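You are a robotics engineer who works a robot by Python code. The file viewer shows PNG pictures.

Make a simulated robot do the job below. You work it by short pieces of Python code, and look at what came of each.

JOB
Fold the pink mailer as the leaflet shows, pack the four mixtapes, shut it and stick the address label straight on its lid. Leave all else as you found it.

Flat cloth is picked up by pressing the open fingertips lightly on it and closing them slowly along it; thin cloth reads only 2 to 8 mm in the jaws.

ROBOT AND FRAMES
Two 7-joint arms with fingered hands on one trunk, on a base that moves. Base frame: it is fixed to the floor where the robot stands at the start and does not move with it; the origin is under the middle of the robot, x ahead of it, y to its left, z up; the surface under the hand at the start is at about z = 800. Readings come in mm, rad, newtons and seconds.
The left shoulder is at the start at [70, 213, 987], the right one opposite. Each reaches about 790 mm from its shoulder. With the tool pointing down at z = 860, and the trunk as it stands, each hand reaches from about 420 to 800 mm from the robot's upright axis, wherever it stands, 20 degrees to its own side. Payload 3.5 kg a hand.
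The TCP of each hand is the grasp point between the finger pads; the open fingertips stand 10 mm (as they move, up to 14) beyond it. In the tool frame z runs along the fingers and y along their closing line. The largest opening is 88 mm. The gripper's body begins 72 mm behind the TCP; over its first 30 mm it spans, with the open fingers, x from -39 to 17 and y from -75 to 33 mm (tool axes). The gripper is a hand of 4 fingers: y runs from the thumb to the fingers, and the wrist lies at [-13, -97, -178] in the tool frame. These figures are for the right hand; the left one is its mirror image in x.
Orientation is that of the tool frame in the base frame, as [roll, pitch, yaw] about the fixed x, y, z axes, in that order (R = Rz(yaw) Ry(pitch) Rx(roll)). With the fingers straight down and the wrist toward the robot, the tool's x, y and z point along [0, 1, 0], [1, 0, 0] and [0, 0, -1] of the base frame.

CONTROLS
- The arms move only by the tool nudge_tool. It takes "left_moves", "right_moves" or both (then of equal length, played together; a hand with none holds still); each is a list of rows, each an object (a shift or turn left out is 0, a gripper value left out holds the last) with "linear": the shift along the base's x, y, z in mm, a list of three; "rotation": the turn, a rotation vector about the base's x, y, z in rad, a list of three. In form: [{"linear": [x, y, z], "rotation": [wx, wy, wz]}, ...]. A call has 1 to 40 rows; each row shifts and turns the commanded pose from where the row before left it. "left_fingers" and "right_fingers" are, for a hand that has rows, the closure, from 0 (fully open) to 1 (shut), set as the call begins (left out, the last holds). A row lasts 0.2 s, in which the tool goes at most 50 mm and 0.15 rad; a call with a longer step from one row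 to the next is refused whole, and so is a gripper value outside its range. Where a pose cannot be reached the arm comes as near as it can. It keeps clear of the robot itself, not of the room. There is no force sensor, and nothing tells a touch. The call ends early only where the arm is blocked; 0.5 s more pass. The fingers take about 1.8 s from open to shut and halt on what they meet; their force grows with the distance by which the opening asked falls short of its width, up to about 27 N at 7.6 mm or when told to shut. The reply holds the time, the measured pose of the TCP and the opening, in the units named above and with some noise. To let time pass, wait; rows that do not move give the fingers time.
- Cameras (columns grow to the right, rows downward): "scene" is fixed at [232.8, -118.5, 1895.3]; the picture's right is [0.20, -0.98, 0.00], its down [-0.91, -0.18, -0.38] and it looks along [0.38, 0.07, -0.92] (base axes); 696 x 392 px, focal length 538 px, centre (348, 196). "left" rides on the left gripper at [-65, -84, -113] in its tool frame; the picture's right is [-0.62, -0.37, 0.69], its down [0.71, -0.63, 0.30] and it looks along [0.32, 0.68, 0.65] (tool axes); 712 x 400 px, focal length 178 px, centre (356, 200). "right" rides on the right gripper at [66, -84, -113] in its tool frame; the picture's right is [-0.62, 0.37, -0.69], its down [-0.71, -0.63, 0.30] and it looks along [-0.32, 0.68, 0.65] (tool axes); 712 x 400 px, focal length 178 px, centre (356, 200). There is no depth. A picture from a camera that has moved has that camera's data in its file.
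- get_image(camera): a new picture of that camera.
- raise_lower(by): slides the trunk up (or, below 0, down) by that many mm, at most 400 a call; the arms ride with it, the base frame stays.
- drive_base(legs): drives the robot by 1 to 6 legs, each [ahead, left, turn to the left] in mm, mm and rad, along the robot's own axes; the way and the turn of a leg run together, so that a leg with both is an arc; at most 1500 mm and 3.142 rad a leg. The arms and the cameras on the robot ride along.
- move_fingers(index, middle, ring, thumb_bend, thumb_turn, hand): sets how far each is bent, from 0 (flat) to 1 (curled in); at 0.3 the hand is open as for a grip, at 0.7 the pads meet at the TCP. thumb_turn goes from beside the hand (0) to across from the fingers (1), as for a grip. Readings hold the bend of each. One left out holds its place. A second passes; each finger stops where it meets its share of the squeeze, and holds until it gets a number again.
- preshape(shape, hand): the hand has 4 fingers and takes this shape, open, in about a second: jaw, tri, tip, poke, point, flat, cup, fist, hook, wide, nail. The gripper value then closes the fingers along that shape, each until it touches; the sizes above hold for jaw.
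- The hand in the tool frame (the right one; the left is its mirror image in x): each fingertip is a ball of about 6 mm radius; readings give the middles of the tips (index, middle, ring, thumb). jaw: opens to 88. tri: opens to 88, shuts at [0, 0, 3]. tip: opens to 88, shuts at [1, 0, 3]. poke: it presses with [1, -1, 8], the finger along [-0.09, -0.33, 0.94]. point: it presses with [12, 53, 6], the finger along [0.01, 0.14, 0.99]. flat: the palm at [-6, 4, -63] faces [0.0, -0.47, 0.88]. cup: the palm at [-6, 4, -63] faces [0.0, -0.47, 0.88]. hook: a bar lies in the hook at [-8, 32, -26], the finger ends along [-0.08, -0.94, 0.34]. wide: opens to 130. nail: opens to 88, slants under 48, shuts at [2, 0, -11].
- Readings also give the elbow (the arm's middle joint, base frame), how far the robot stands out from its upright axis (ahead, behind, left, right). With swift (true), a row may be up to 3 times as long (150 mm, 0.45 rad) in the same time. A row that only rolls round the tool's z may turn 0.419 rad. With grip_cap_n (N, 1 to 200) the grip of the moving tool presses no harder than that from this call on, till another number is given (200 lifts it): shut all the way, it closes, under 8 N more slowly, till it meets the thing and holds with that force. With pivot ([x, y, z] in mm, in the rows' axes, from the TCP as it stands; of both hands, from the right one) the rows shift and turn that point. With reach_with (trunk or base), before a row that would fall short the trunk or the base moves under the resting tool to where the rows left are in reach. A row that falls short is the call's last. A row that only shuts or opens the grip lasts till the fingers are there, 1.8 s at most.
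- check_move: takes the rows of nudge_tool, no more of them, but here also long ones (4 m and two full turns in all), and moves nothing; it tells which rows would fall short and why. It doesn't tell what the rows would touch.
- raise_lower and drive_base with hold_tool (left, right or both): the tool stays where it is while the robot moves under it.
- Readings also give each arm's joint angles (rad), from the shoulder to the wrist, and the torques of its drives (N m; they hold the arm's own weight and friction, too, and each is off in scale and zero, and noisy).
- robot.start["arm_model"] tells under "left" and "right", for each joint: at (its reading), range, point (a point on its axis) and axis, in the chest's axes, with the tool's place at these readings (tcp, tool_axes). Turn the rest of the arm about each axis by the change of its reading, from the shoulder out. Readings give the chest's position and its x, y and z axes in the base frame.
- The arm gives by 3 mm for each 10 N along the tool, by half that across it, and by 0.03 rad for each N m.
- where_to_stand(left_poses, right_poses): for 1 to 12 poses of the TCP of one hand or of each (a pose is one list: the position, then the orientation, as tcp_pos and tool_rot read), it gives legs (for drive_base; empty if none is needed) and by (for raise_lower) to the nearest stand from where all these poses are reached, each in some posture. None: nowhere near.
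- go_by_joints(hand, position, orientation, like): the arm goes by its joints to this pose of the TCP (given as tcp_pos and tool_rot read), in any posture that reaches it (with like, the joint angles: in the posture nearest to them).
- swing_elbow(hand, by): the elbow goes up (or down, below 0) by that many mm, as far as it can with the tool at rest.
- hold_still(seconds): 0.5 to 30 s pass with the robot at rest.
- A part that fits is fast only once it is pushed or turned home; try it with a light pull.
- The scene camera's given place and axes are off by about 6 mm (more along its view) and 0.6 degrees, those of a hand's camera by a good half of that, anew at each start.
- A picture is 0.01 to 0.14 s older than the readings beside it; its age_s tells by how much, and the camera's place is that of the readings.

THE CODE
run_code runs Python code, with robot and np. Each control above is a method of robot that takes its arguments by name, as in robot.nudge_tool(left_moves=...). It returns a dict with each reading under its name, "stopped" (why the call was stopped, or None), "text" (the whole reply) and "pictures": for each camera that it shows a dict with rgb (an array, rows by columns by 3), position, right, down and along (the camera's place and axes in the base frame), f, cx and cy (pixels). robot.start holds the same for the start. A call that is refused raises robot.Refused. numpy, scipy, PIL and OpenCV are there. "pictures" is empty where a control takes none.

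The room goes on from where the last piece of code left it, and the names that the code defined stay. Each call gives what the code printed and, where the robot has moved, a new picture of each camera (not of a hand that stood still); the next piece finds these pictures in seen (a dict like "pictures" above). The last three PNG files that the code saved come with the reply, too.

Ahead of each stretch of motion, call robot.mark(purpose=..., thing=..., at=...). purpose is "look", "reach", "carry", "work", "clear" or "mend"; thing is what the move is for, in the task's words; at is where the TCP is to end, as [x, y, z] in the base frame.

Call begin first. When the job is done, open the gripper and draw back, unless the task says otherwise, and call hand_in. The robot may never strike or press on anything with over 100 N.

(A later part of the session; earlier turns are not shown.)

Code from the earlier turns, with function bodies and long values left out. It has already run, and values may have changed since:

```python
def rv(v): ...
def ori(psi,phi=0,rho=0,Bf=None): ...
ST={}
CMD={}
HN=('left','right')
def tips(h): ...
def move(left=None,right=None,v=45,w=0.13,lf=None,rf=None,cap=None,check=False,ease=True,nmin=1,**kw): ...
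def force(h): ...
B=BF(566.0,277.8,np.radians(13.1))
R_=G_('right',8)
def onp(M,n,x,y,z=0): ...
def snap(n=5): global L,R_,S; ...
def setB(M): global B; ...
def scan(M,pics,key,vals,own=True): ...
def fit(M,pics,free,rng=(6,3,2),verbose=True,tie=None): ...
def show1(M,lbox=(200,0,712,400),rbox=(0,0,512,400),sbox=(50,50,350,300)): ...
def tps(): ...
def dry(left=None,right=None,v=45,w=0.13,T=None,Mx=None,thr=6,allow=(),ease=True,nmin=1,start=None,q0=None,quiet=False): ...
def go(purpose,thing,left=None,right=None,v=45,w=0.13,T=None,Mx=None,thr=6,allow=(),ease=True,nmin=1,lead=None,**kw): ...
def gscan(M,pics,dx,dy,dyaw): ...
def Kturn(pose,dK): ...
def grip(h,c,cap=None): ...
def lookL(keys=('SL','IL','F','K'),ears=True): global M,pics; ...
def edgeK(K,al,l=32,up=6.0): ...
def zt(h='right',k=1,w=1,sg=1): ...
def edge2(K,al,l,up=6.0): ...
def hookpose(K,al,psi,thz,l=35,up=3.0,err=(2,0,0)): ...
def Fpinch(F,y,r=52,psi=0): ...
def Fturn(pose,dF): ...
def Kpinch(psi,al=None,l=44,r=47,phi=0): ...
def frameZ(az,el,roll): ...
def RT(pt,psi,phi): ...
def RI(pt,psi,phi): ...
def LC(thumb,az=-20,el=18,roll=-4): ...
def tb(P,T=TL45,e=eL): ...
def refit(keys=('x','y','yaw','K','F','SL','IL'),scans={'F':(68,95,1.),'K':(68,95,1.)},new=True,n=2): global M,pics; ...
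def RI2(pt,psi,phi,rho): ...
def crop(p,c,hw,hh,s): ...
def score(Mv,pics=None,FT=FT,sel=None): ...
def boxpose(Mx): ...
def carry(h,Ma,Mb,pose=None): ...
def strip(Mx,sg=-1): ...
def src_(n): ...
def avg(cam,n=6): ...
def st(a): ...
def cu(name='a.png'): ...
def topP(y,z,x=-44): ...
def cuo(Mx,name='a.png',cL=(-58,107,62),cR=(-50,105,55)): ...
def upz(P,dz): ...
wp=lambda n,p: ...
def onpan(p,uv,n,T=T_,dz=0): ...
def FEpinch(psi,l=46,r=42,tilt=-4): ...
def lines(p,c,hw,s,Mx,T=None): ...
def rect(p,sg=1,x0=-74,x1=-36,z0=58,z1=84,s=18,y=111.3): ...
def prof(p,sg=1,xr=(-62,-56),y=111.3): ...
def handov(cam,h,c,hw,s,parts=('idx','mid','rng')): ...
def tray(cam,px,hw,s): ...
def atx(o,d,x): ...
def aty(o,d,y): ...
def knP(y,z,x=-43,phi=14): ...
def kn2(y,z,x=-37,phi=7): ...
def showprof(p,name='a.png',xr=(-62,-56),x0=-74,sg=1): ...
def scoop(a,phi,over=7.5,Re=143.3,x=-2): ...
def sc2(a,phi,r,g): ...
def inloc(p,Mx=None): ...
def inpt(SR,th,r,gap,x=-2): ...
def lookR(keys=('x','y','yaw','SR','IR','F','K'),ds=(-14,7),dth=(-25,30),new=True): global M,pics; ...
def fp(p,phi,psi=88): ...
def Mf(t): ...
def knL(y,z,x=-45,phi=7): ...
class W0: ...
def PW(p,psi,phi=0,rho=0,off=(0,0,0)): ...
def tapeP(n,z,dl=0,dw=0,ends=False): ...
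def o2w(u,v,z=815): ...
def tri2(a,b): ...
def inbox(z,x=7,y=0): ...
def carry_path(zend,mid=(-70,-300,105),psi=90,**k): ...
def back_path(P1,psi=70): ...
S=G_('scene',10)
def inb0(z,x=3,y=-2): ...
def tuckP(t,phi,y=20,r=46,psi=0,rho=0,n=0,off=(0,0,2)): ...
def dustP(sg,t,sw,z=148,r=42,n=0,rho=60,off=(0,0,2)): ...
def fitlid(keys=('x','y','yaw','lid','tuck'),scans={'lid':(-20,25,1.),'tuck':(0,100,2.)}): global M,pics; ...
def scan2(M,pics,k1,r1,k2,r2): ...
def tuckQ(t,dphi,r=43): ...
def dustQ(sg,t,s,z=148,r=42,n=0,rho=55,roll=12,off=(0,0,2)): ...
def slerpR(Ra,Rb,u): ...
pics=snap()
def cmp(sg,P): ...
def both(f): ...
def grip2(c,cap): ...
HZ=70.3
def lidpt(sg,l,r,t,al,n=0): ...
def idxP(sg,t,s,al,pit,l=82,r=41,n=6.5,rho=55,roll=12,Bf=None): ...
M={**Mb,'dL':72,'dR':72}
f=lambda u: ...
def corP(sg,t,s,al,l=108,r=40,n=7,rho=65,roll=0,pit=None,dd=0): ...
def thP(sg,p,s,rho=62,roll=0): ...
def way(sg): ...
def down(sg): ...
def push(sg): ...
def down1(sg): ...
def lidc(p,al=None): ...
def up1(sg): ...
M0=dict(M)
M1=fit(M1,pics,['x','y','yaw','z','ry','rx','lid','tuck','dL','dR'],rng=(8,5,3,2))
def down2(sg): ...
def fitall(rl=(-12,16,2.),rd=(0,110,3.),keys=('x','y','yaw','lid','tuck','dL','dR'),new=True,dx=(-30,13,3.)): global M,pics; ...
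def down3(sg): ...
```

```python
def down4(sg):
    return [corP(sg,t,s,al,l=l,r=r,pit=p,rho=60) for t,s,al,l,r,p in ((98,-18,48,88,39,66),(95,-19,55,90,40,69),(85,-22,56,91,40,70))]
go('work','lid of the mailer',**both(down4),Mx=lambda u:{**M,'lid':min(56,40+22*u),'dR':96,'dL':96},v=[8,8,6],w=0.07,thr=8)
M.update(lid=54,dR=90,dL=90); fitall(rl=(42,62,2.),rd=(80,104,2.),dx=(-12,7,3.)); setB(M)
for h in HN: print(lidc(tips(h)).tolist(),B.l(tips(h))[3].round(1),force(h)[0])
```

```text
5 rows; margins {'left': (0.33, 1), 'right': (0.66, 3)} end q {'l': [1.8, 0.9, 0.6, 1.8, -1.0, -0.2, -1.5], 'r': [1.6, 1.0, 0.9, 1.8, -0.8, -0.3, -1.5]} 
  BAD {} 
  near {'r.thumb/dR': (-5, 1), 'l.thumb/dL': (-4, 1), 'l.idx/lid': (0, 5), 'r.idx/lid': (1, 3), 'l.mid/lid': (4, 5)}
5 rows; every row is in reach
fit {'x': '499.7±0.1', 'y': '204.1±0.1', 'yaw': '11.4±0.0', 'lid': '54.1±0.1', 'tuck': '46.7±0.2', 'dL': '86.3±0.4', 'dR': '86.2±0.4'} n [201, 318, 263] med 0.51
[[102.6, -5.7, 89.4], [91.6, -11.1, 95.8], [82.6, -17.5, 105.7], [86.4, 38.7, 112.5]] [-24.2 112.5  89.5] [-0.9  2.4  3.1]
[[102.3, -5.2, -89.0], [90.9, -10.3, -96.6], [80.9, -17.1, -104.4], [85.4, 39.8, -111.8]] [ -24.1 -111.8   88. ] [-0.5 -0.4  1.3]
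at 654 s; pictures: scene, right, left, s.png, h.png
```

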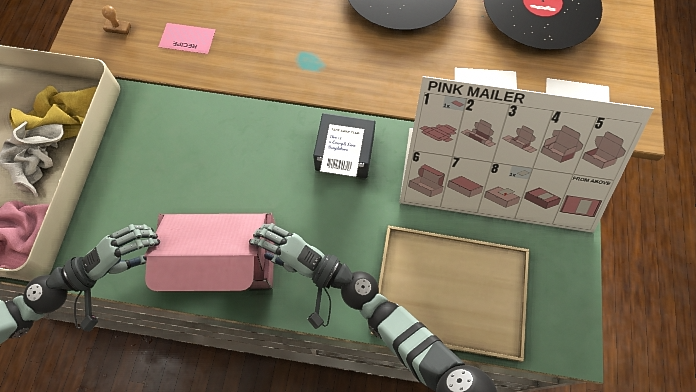

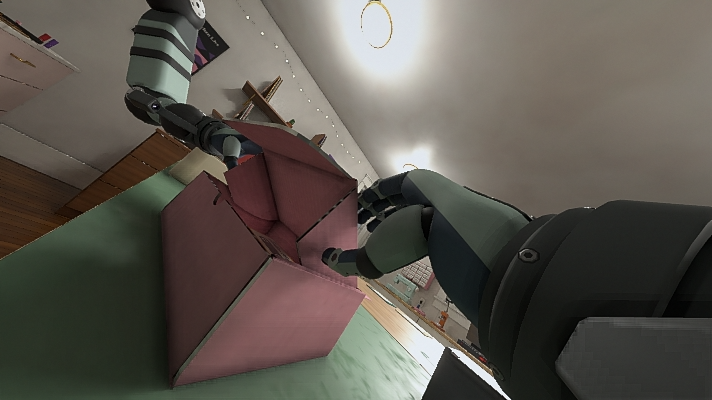

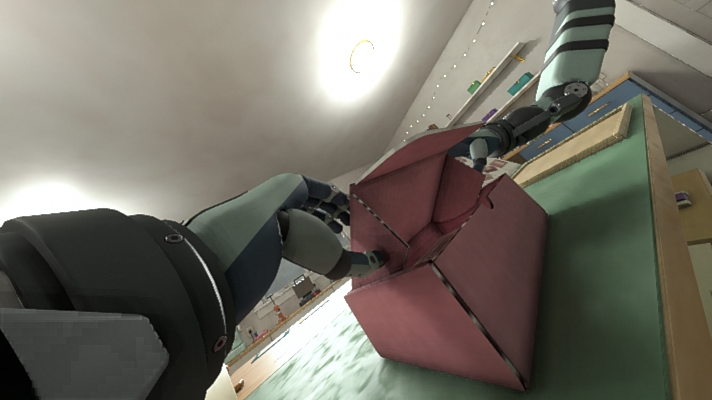

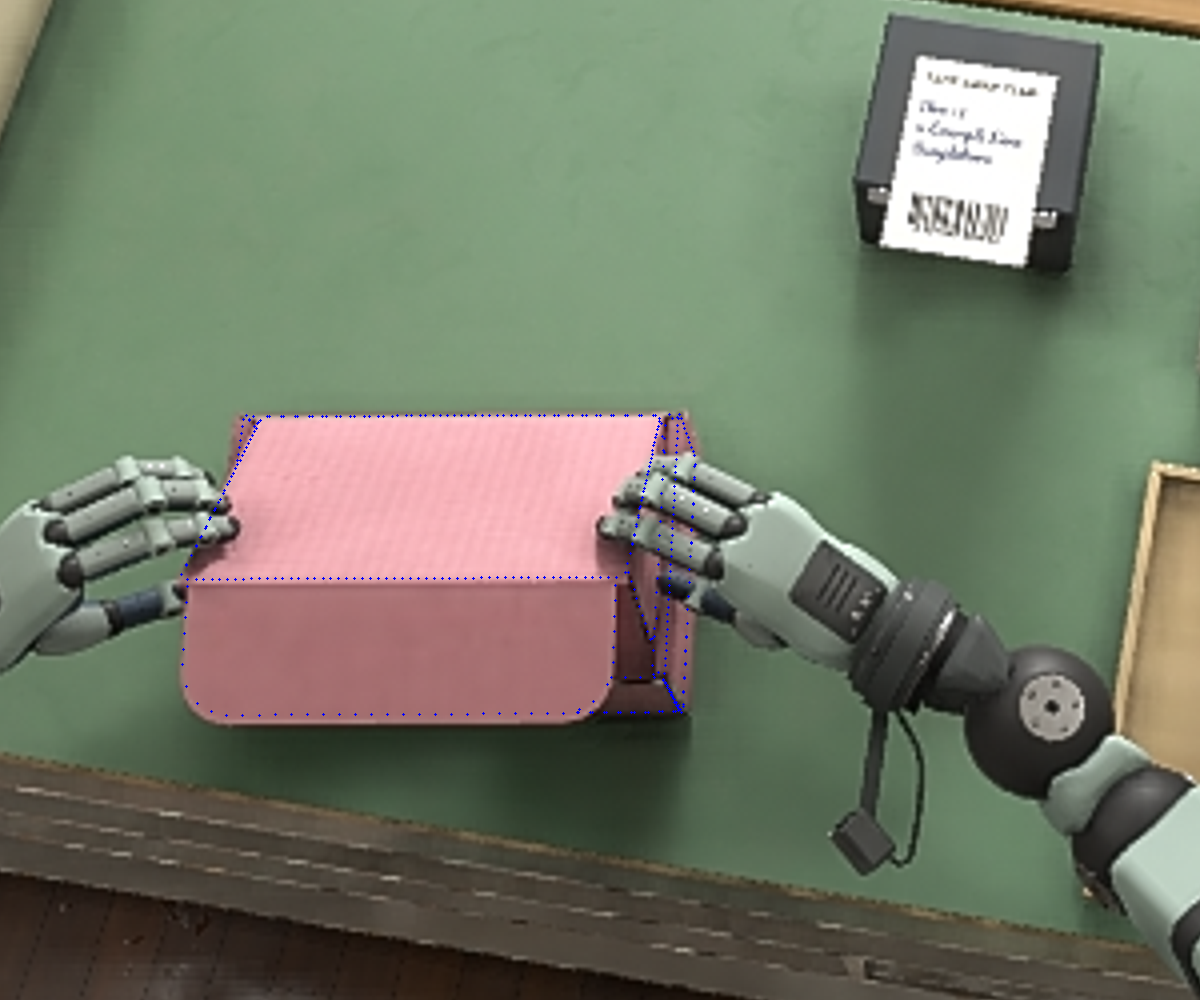

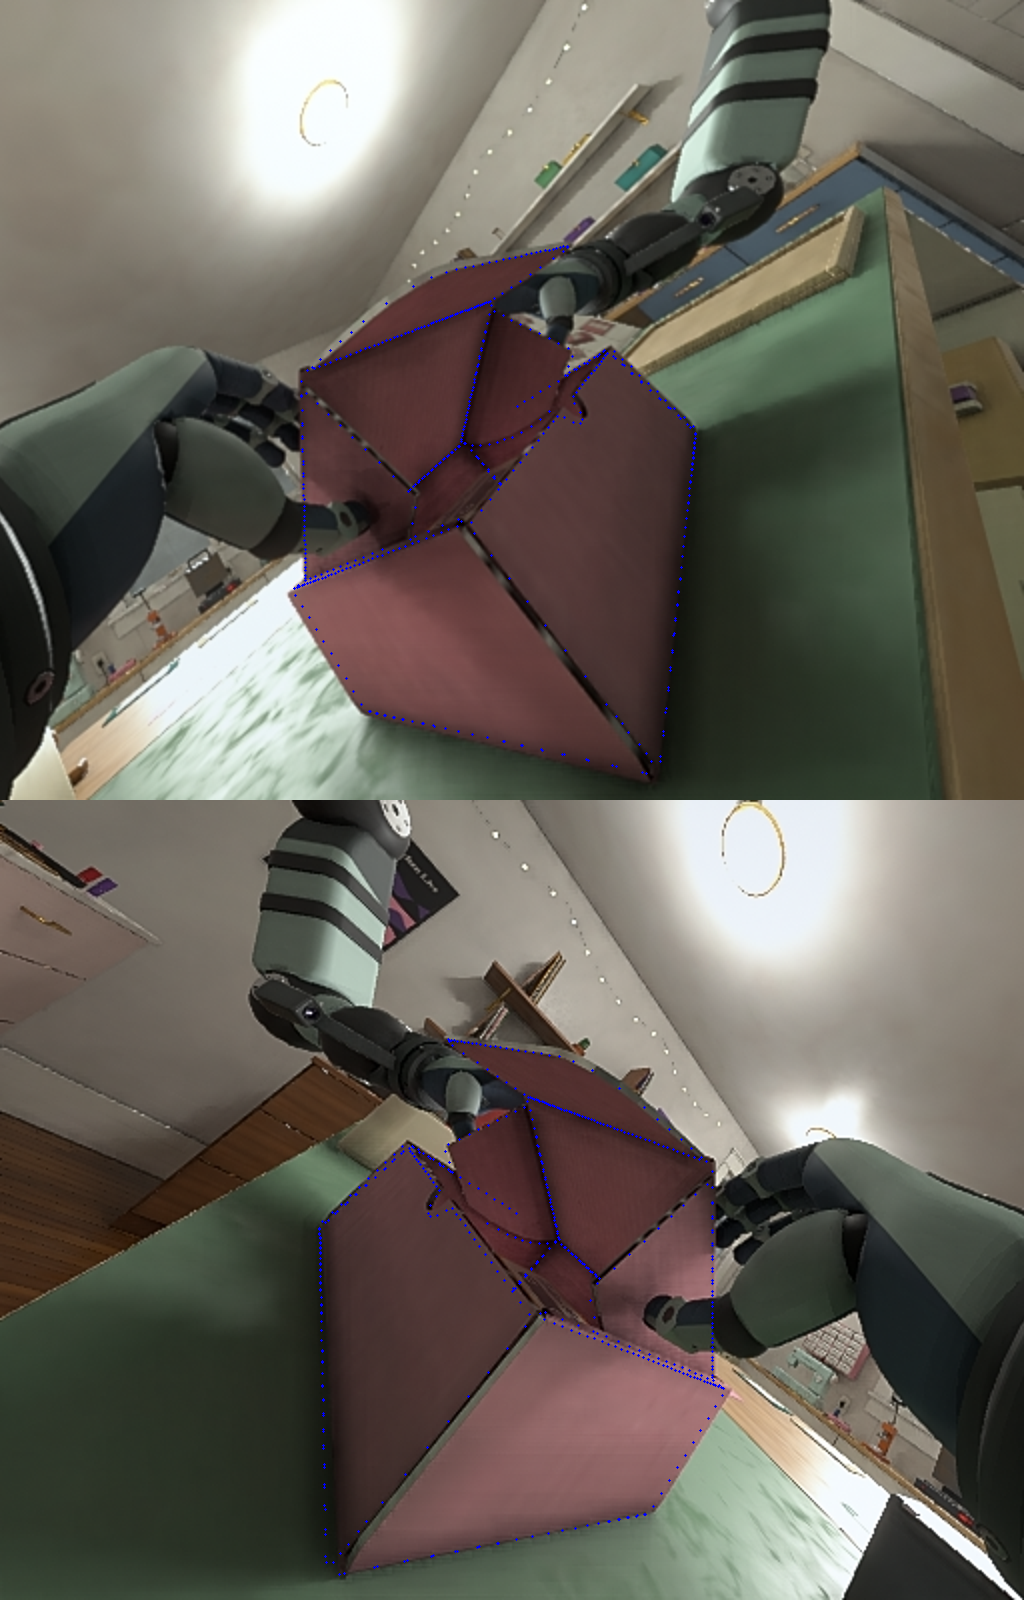

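```python
from scipy.optimize import brentq
TL_=np.array(ST['left_fingertips']); print(TL_)
def tuckpt(al,t,r,n,y):
    a=np.radians(al); b=np.radians(al+t)
    return np.array([68.5-134.2*np.sin(a)-r*np.sin(b)+n*np.cos(b),y,HZ+134.2*np.cos(a)+r*np.cos(b)+n*np.sin(b)])
def tkP(al,t,r,gap=0,n=7.5,y=8,psi=-18,rho=-18,ph=None,verbose=False):
    th=B.w(tuckpt(al,t,r,n,y))
    def P(f):
        R=B.R@rv([0,-np.radians(f),0])@ori(psi,0,rho); return th-R@TL_[3],R
    def g(f):
        p,R=P(f); a=np.radians(al); q=B.l(p+TL_[:3]@R.T); d=(68.5-q[:,0])*np.cos(a)-(q[:,2]-HZ)*np.sin(a); return -d.max()-6-gap
    f=brentq(g,-30,70) if ph is None else ph
    if verbose: p,R=P(f); print(al,t,round(f,1),lidc(p+TL_@R.T,al).tolist(),B.l(th).round(1),'tip',tuckpt(al,t,63,0,0).round(1))
    return P(f)
FS=[(54,47,40,12,13),(54,60,38,3,7.5),(55,80,36,0,7.5),(57,98,35,0,7.5),(59,112,35,0,7.5)]
LP2=[tkP(al,t,r,gap,n,verbose=True) for al,t,r,gap,n in FS]
LP3=[tkP(al,t,r,0,verbose=True) for al,t,r in ((64,112,31),(69,108,26))]
P0=CMD['left']; Pe=LP2[0]
LP1=[(P0[0]+B.R@[0,22,14],slerpR(P0[1],Pe[1],0.08)),(B.w((-30,115,168)),slerpR(P0[1],Pe[1],0.42)),(B.w((-52,55,186)),slerpR(P0[1],Pe[1],0.85)),upz(Pe,14),Pe]
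ok,q,cur=dry(left=LP1,v=35,thr=8)
ok,q,cur=dry(left=LP2[1:],Mx=lambda u:{**M,'lid':54+5*u,'tuck':47+65*u},v=10,start=cur,q0=q,thr=8)
ok,q,cur=dry(left=LP3,Mx=lambda u:{**M,'lid':59+10*u,'tuck':111},v=10,start=cur,q0=q,thr=8)
move(left=LP1+LP2[1:]+LP3,check=True)
```

```text
[[ -4.8  26.4   3.7]
 [  9.   26.1   3.9]
 [ 23.4  26.    0.1]
 [  0.5 -25.9   2.1]]
54 47 16.9 [[142.1, -18.0, -13.4], [136.3, -18.3, -0.9], [132.9, -21.4, 13.3], [171.0, 20.4, 8.0]] [-81.8   8.  154.3] tip [-101.9    0.   137.2]
54 60 16.5 [[130.5, -9.0, -13.4], [124.7, -9.3, -0.9], [121.3, -12.3, 13.3], [159.7, 29.2, 8.0]] [-77.8   8.  140.6] tip [-97.6   0.  123.6]
55 80 21.6 [[121.5, -6.0, -13.4], [115.7, -6.7, -0.9], [112.5, -10.0, 13.3], [147.8, 34.2, 8.0]] [-72.2   8.  127.1] tip [-86.    0.  102.7]
57 98 27.1 [[112.9, -6.0, -13.4], [107.2, -7.0, -0.9], [104.2, -10.5, 13.3], [136.8, 35.7, 8.0]] [-65.6   8.  114.8] tip [-70.7   0.   86.3]
59 112 28.1 [[103.5, -6.0, -13.4], [97.7, -6.9, -0.9], [94.7, -10.4, 13.3], [128.0, 35.3, 8.0]] [-59.4   8.  106. ] tip [-56.4   0.   77.2]
64 112 25.3 [[99.6, -6.0, -13.4], [93.8, -6.1, -0.9], [90.3, -9.1, 13.3], [129.5, 31.6, 8.0]] [-61.8   8.   98.7] tip [-56.5   0.   66.3]
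69 108 23.3 [[99.0, -6.6, -13.4], [93.2, -6.0, -0.9], [89.4, -8.5, 13.3], [133.3, 27.0, 8.0]] [-65.6   8.   92.8] tip [-60.1   0.   55.5]
10 rows; margins {'left': (0.24, 7)} end q {'l': [2.5, 0.4, 0.8, 2.2, 0.5, 0.3, -0.1]} 
  BAD {} 
  near {'l.thumb/tuck': (4, 10)}
6 rows; margins {'left': (0.29, 5)} end q {'l': [2.2, 0.5, 1.0, 2.2, 0.5, 0.8, -0.4]} 
  BAD {} 
  near {'l.thumb/tuck': (-4, 5), 'l.idx/lid': (-2, 5), 'l.mid/lid': (-1, 5), 'l.rng/lid': (2, 6)}
2 rows; margins {'left': (0.31, 1)} end q {'l': [2.2, 0.5, 1.0, 2.2, 0.6, 0.7, -0.3]} 
  BAD {} 
  near {'l.idx/lid': (-2, 1), 'l.thumb/tuck': (-2, 1), 'l.mid/lid': (-2, 2), 'l.rng/lid': (0, 2)}
12 rows; every row is in reach
at 654 s; pictures: scene
```

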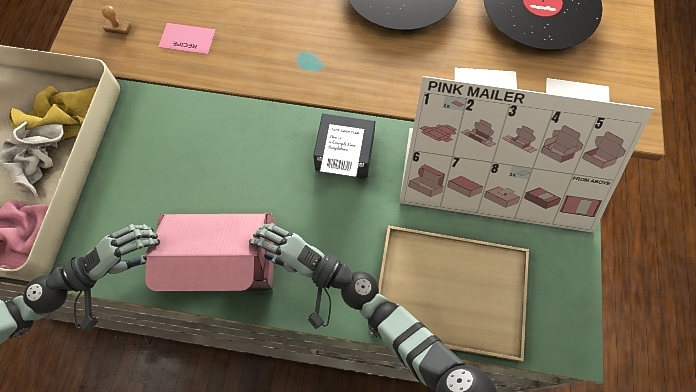

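```python
FS=[(54,47,42,12,13),(54,60,42,4,7.5),(55,80,42,2,7.5),(56.5,98,42,1,7.5),(58,112,42,0,7.5)]
def cL(P): return P[0]+B.R@np.array([1,0,1.5]),P[1]
LP2=[cL(tkP(al,t,r,gap,n,y=-18,psi=-22,rho=-22,verbose=True)) for al,t,r,gap,n in FS]
Pe=LP2[0]
LP1=[(P0[0]+B.R@[0,22,14],slerpR(P0[1],Pe[1],0.08)),(B.w((-30,115,168)),slerpR(P0[1],Pe[1],0.42)),(B.w((-52,45,186)),slerpR(P0[1],Pe[1],0.85)),upz(Pe,14),Pe]
ok,q,cur=dry(left=LP1,v=35,thr=8); ok2,q,cur=dry(left=LP2[1:],Mx=lambda u:{**M,'lid':54+4*u,'tuck':47+65*u},v=10,start=cur,q0=q,thr=8)
assert ok and ok2 and move(left=LP1+LP2[1:],check=True)
go('reach','tuck flap of the lid',left=LP1,v=[22,35,35,30,14],thr=8)
fitall(rl=(46,60,2.),rd=(82,92,2.),dx=(-6,7,3.)); print(B.l(tips('left')).round(1))
```

```text
54 47 22.5 [[148.5, -18.0, -42.7], [141.6, -19.0, -30.8], [137.2, -22.7, -17.1], [172.4, 21.9, -18.0]] [-83.8 -18.  153.9] tip [-101.9    0.   137.2]
54 60 30.0 [[143.3, -10.0, -42.7], [136.6, -11.9, -30.8], [132.6, -16.1, -17.1], [161.7, 32.6, -18.0]] [-81.5 -18.  138.9] tip [-97.6   0.  123.6]
Traceback (most recent call last):
  File "code301", line 3, in <module>
    LP2=[cL(tkP(al,t,r,gap,n,y=-18,psi=-22,rho=-22,verbose=True)) for al,t,r,gap,n in FS]
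            ~~~^^^^^^^^^^^^^^^^^^^^^^^^^^^^^^^^^^^^^^^^^^^^^^^^^
  File "code300", line 12, in tkP
    f=brentq(g,-30,70) if ph is None else ph
      ~~~~~~^^^^^^^^^^
ValueError: f(a) and f(b) must have different signs
at 654 s; pictures: none, as the robot has not moved
```

```python
TL_=np.array([[-4.8,32,3.5],[9,32,3.7],[23.3,32,0.1],[0.3,-32,2.2]])
LP2=[cL(tkP(al,t,r,gap,n,y=-18,psi=-22,rho=-22,verbose=True)) for al,t,r,gap,n in FS]
Pe=LP2[0]
LP1=[(P0[0]+B.R@[0,24,16],slerpR(P0[1],Pe[1],0.08)),(B.w((-30,120,172)),slerpR(P0[1],Pe[1],0.42)),(B.w((-50,45,188)),slerpR(P0[1],Pe[1],0.85)),upz(Pe,14),Pe]
ok,q,cur=dry(left=LP1,v=35,thr=8,T={'left':TL_}); ok2,q,cur=dry(left=LP2[1:],Mx=lambda u:{**M,'lid':54+4*u,'tuck':47+65*u},v=10,start=cur,q0=q,thr=8,T={'left':TL_})
assert ok and ok2 and move(left=LP1+LP2[1:],check=True)
go('reach','tuck flap of the lid',left=LP1,v=[22,35,35,30,14],thr=8,T={'left':TL_},lf=0.42)
fitall(rl=(46,60,2.),rd=(82,92,2.),dx=(-6,7,3.)); print(B.l(tips('left')).round(1),ST['left_fingertips'])
```

```text
54 47 8.0 [[131.6, -18.5, -46.8], [124.4, -18.0, -35.0], [119.1, -20.4, -21.5], [172.4, 21.9, -18.0]] [-83.8 -18.  153.9] tip [-101.9    0.   137.2]
54 60 11.4 [[123.4, -10.1, -46.8], [116.2, -10.0, -35.0], [111.0, -12.7, -21.5], [161.7, 32.6, -18.0]] [-81.5 -18.  138.9] tip [-97.6   0.  123.6]
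55 80 21.2 [[117.5, -8.0, -46.8], [110.4, -9.0, -35.0], [105.7, -12.4, -21.5], [148.9, 40.1, -18.0]] [-76.4 -18.  122.9] tip [-86.    0.  102.7]
56.5 98 25.7 [[107.0, -7.0, -46.8], [99.9, -8.3, -35.0], [95.4, -12.0, -21.5], [135.8, 42.6, -18.0]] [-68.3 -18.  109.7] tip [-70.5   0.   87.5]
58 112 23.6 [[93.6, -6.0, -46.8], [86.5, -6.9, -35.0], [81.7, -10.3, -21.5], [125.4, 41.8, -18.0]] [-60.  -18.  101.4] tip [-56.2   0.   79.4]
11 rows; margins {'left': (0.32, 7)} end q {'l': [2.5, 0.3, 0.9, 2.0, 0.4, 0.1, -0.1]} 
  BAD {} 
  near {}
6 rows; margins {'left': (0.37, 4)} end q {'l': [2.2, 0.4, 1.0, 2.1, 0.4, 0.6, -0.4]} 
  BAD {} 
  near {'l.thumb/tuck': (-5, 5), 'l.idx/lid': (0, 5), 'l.mid/lid': (1, 5), 'l.rng/lid': (4, 6)}
14 rows; every row is in reach
13 rows; margins {'left': (0.35, 7)} end q {'l': [2.4, 0.4, 0.9, 2.0, 0.5, 0.1, -0.2]} 
  BAD {} 
  near {}
13 rows; every row is in reach
fit {'x': '499.7±0.1', 'y': '202.6±0.1', 'yaw': '11.5±0.1', 'lid': '55.1±0.1', 'tuck': '45.9±0.2', 'dL': '87.0±2.8', 'dR': '88.9±0.6'} n [183, 235, 322] med 0.48
[[-29.7 -47.2 165. ]
 [-23.2 -33.7 160.3]
 [-16.4 -20.2 159.7]
 [-85.2 -17.7 157. ]] [[-6.1, 31.0, 4.5], [9.6, 31.3, 4.2], [24.2, 32.5, 0.0], [0.0, -32.0, 1.9]]
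at 657 s; pictures: scene, left, s.png, h.png
```

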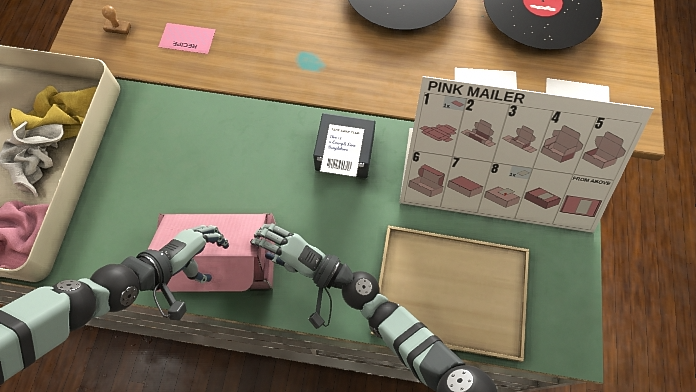

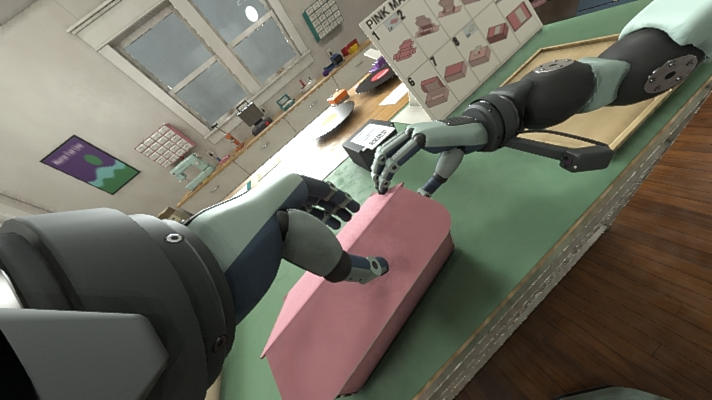

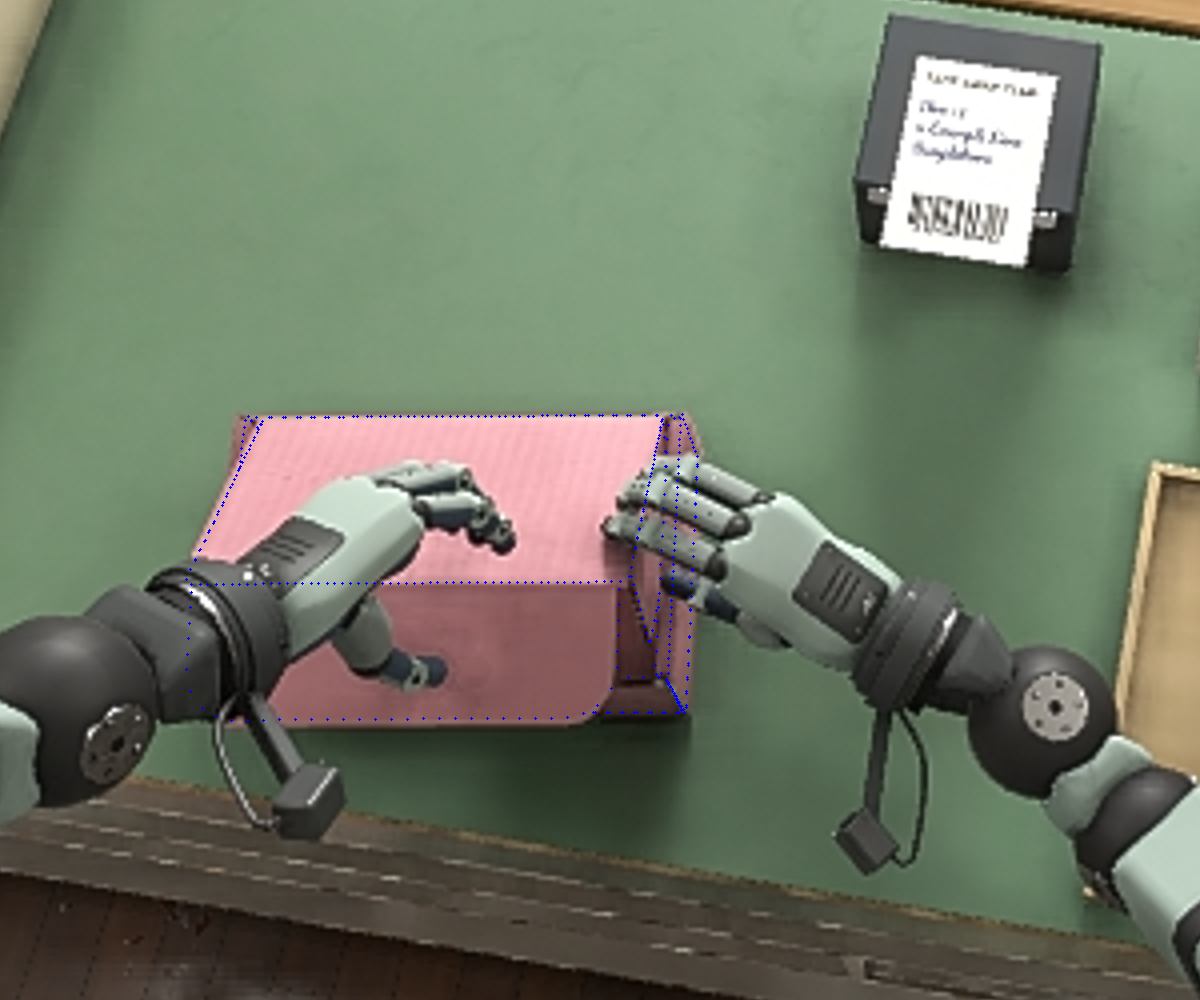

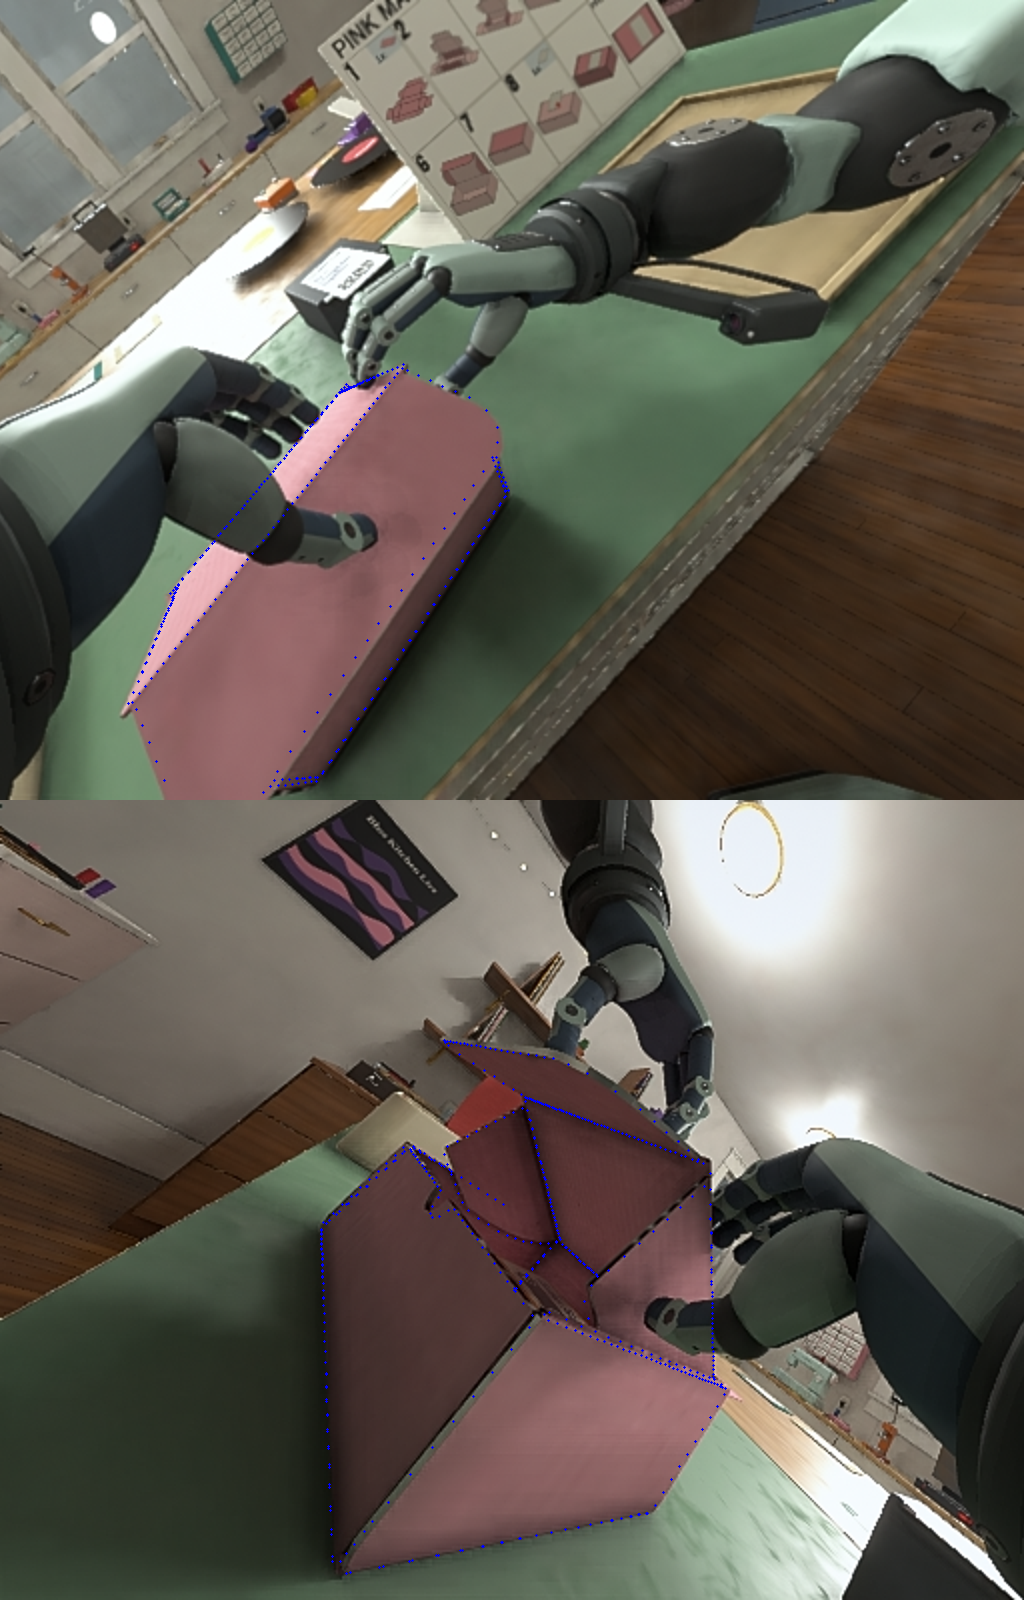

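```python
def cL(P): return P[0]+B.R@np.array([1.5,0,-1.]),P[1]
kw=dict(y=-18,psi=-22,rho=-22)
LP=[cL(tkP(al,t,r,gap,7.5,**kw)) for al,t,r,gap in ((55,58,42,4),(55,72,42,3),(55.5,86,42,2))]
go('work','tuck flap of the lid',left=LP,Mx=lambda u:{**M,'tuck':47+40*u},v=9,w=0.07,thr=8)
def fitT(rl=(50,72,1.5),rt=(50,122,3.),keys=('x','y','yaw','lid','tuck')):
    global M,pics
    pics=snap()
    M=gscan(M,[S,R_],np.arange(-4,17,2.),np.arange(-6,7,3.),np.arange(-4,4.1,2.))
    M=scan2(M,pics,'lid',np.arange(*rl),'tuck',np.arange(*rt)); M=fit(M,pics,list(keys),rng=(5,3,2)); show1(M,sbox=(100,110,400,360),rbox=(60,60,412,400),lbox=(230,60,582,400))
M['tuck']=82; fitT(); setB(M); print(B.l(tips('left')).round(1),lidc(tips('left')),lidc(tips('right')),B.l(onp(M,'tuck',334,0)))
```

```text
6 rows; margins {'left': (0.32, 1)} end q {'l': [2.4, 0.3, 0.7, 2.2, 0.2, 0.5, -0.3]} 
  BAD {} 
  near {'l.thumb/tuck': (-3, 5), 'l.idx/lid': (-2, 6), 'l.mid/lid': (0, 6), 'l.rng/lid': (5, 3)}
6 rows; every row is in reach
fit {'x': '508.7±0.1', 'y': '204.7±0.1', 'yaw': '10.6±0.0', 'lid': '58.9±0.1', 'tuck': '76.8±0.3'} n [173, 140, 308] med 0.50
[[-31.7 -43.7 140.7]
 [-24.4 -30.1 137.9]
 [-17.8 -16.4 139.3]
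 [-83.7 -15.3 117.3]] [[122.1  -8.7 -43.7]
 [114.5 -10.1 -30.1]
 [109.5 -14.7 -16.4]
 [154.6  38.1 -15.3]] [[ 107.4   -6.7  -92.1]
 [  96.7  -12.7  -98.2]
 [  86.2  -18.7 -105.8]
 [  95.7   37.5 -114. ]] [-9.05619555e+01  9.78447257e-15  9.42787765e+01]
at 659 s; pictures: scene, left, s.png, h.png
```

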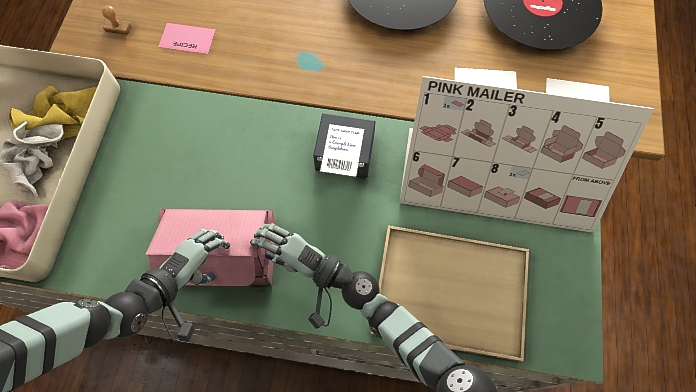

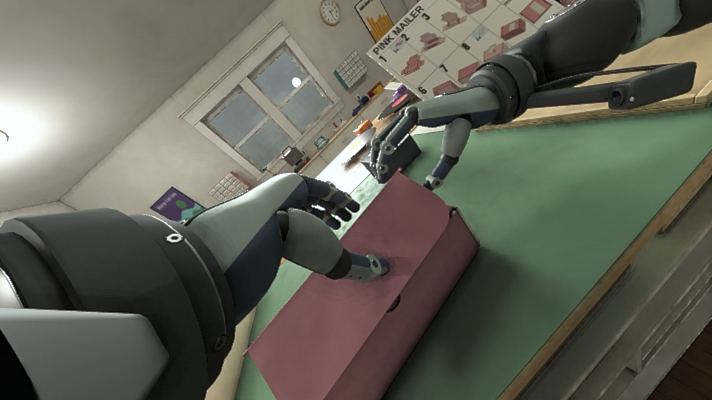

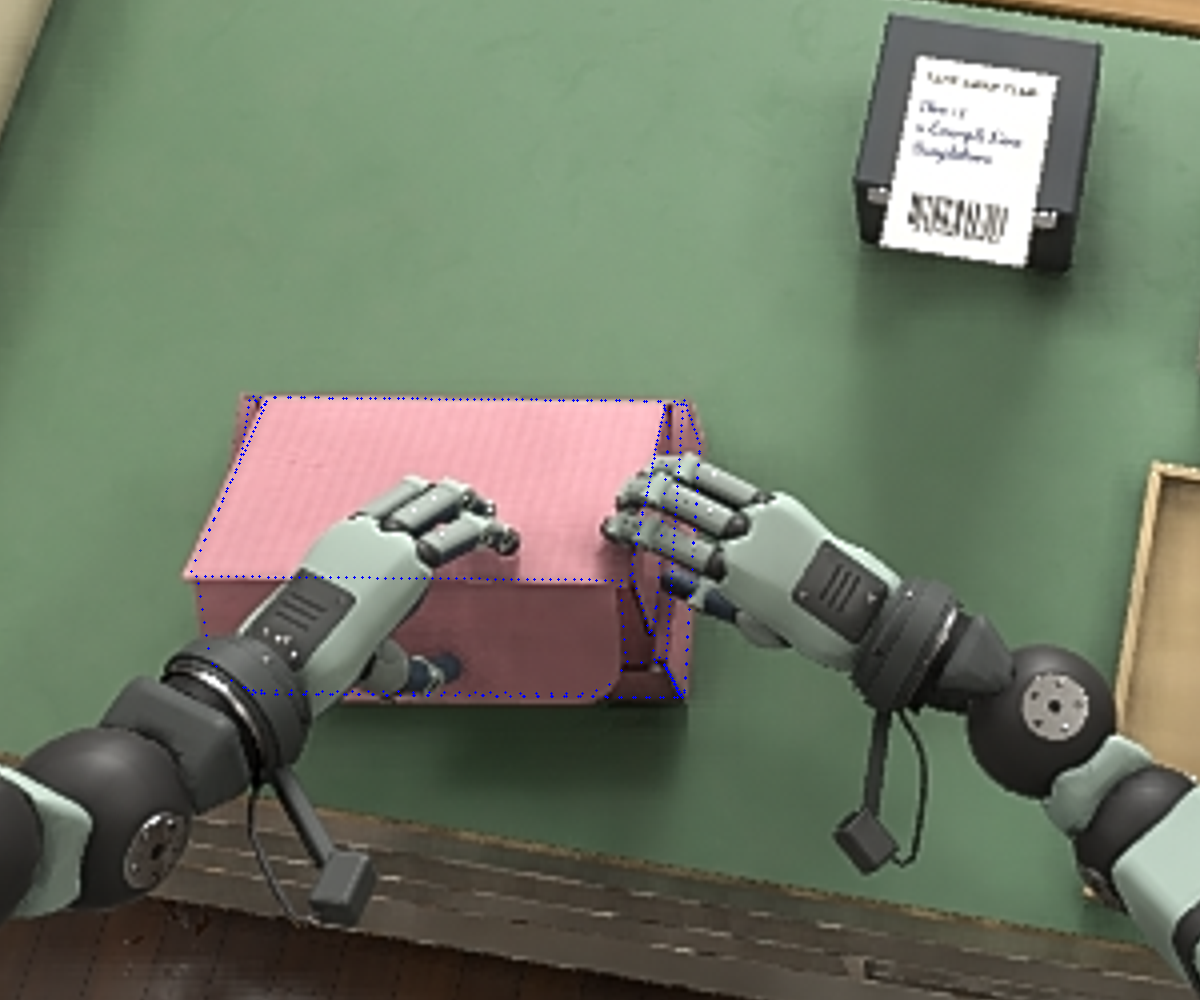

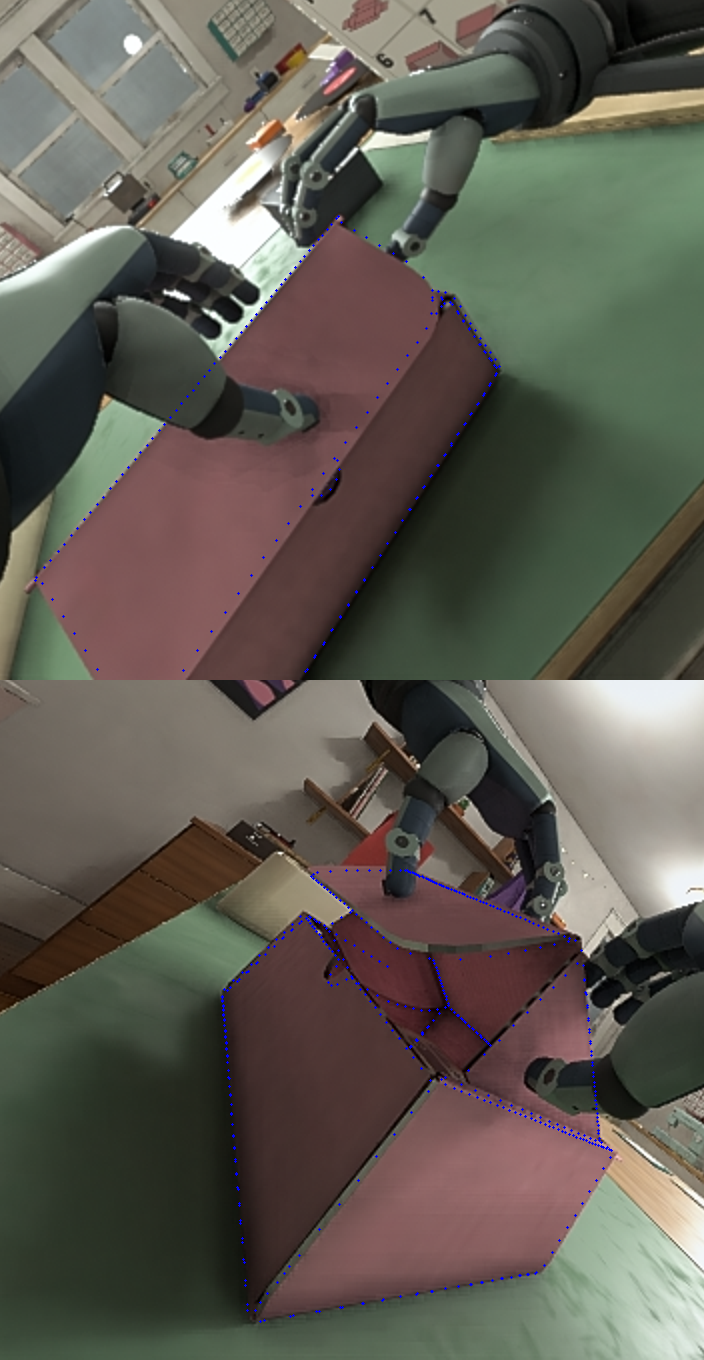

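```python
TR_=np.array(ST['right_fingertips']); P0=CMD['right']
def stopP(x,z=54,y=-8):
    R=ori(85,25,0,B); return B.w((x,y,z+4))-R@TR_[0],R
Pe=stopP(85)
RP=[(P0[0]+B.R@[6,-12,12],slerpR(P0[1],Pe[1],0.06)),(B.w((45,-112,128)),slerpR(P0[1],Pe[1],0.45)),(B.w((92,-62,100)),slerpR(P0[1],Pe[1],0.9)),stopP(90,70),Pe]
ok,q,cur=dry(right=RP,v=30,thr=8); print(B.l(Pe[0]+TR_@Pe[1].T).round(1))
assert ok
go('reach','back wall of the mailer',right=RP,v=[18,32,32,28,16],thr=8)
fitT(); setB(M); print(B.l(tips('left')).round(1),lidc(tips('left')),B.l(tips('right')).round(1),B.l(onp(M,'tuck',334,0)))
```

```text
9 rows; margins {'right': (0.57, 8)} end q {'r': [1.6, 0.2, 0.9, 0.6, -0.4, -1.0, -1.3]} 
  BAD {} 
  near {'r.thumb/K': (1, 9), 'r.thumb/lid': (2, 9)}
[[ 85.   -8.   58. ]
 [ 98.6  -8.4  59.1]
 [112.7  -9.9  61. ]
 [ 84.8 -54.4  37.7]]
10 rows; margins {'right': (0.59, 9)} end q {'r': [1.6, 0.2, 0.9, 0.6, -0.4, -1.0, -1.3]} 
  BAD {} 
  near {'r.thumb/K': (1, 10), 'r.thumb/lid': (2, 10)}
10 rows; every row is in reach
fit {'x': '509.3±0.1', 'y': '205.0±0.1', 'yaw': '10.2±0.1', 'lid': '58.9±0.1', 'tuck': '71.6±0.8'} n [180, 133, 112] med 0.54
[[-32.4 -43.7 140.6]
 [-25.2 -30.1 137.9]
 [-18.7 -16.3 139.2]
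 [-83.9 -15.1 118.4]] [[122.7  -8.3 -43.7]
 [115.1  -9.7 -30.1]
 [110.2 -14.2 -16.3]
 [155.4  37.3 -15.1]] [[ 85.6  -7.9  53.6]
 [ 99.2  -8.2  54.7]
 [113.3  -9.6  56.7]
 [ 85.7 -54.4  33.4]] [-9.44742585e+01  9.02285898e-15  9.84441447e+01]
at 662 s; pictures: scene, right, left, s.png, h.png
```

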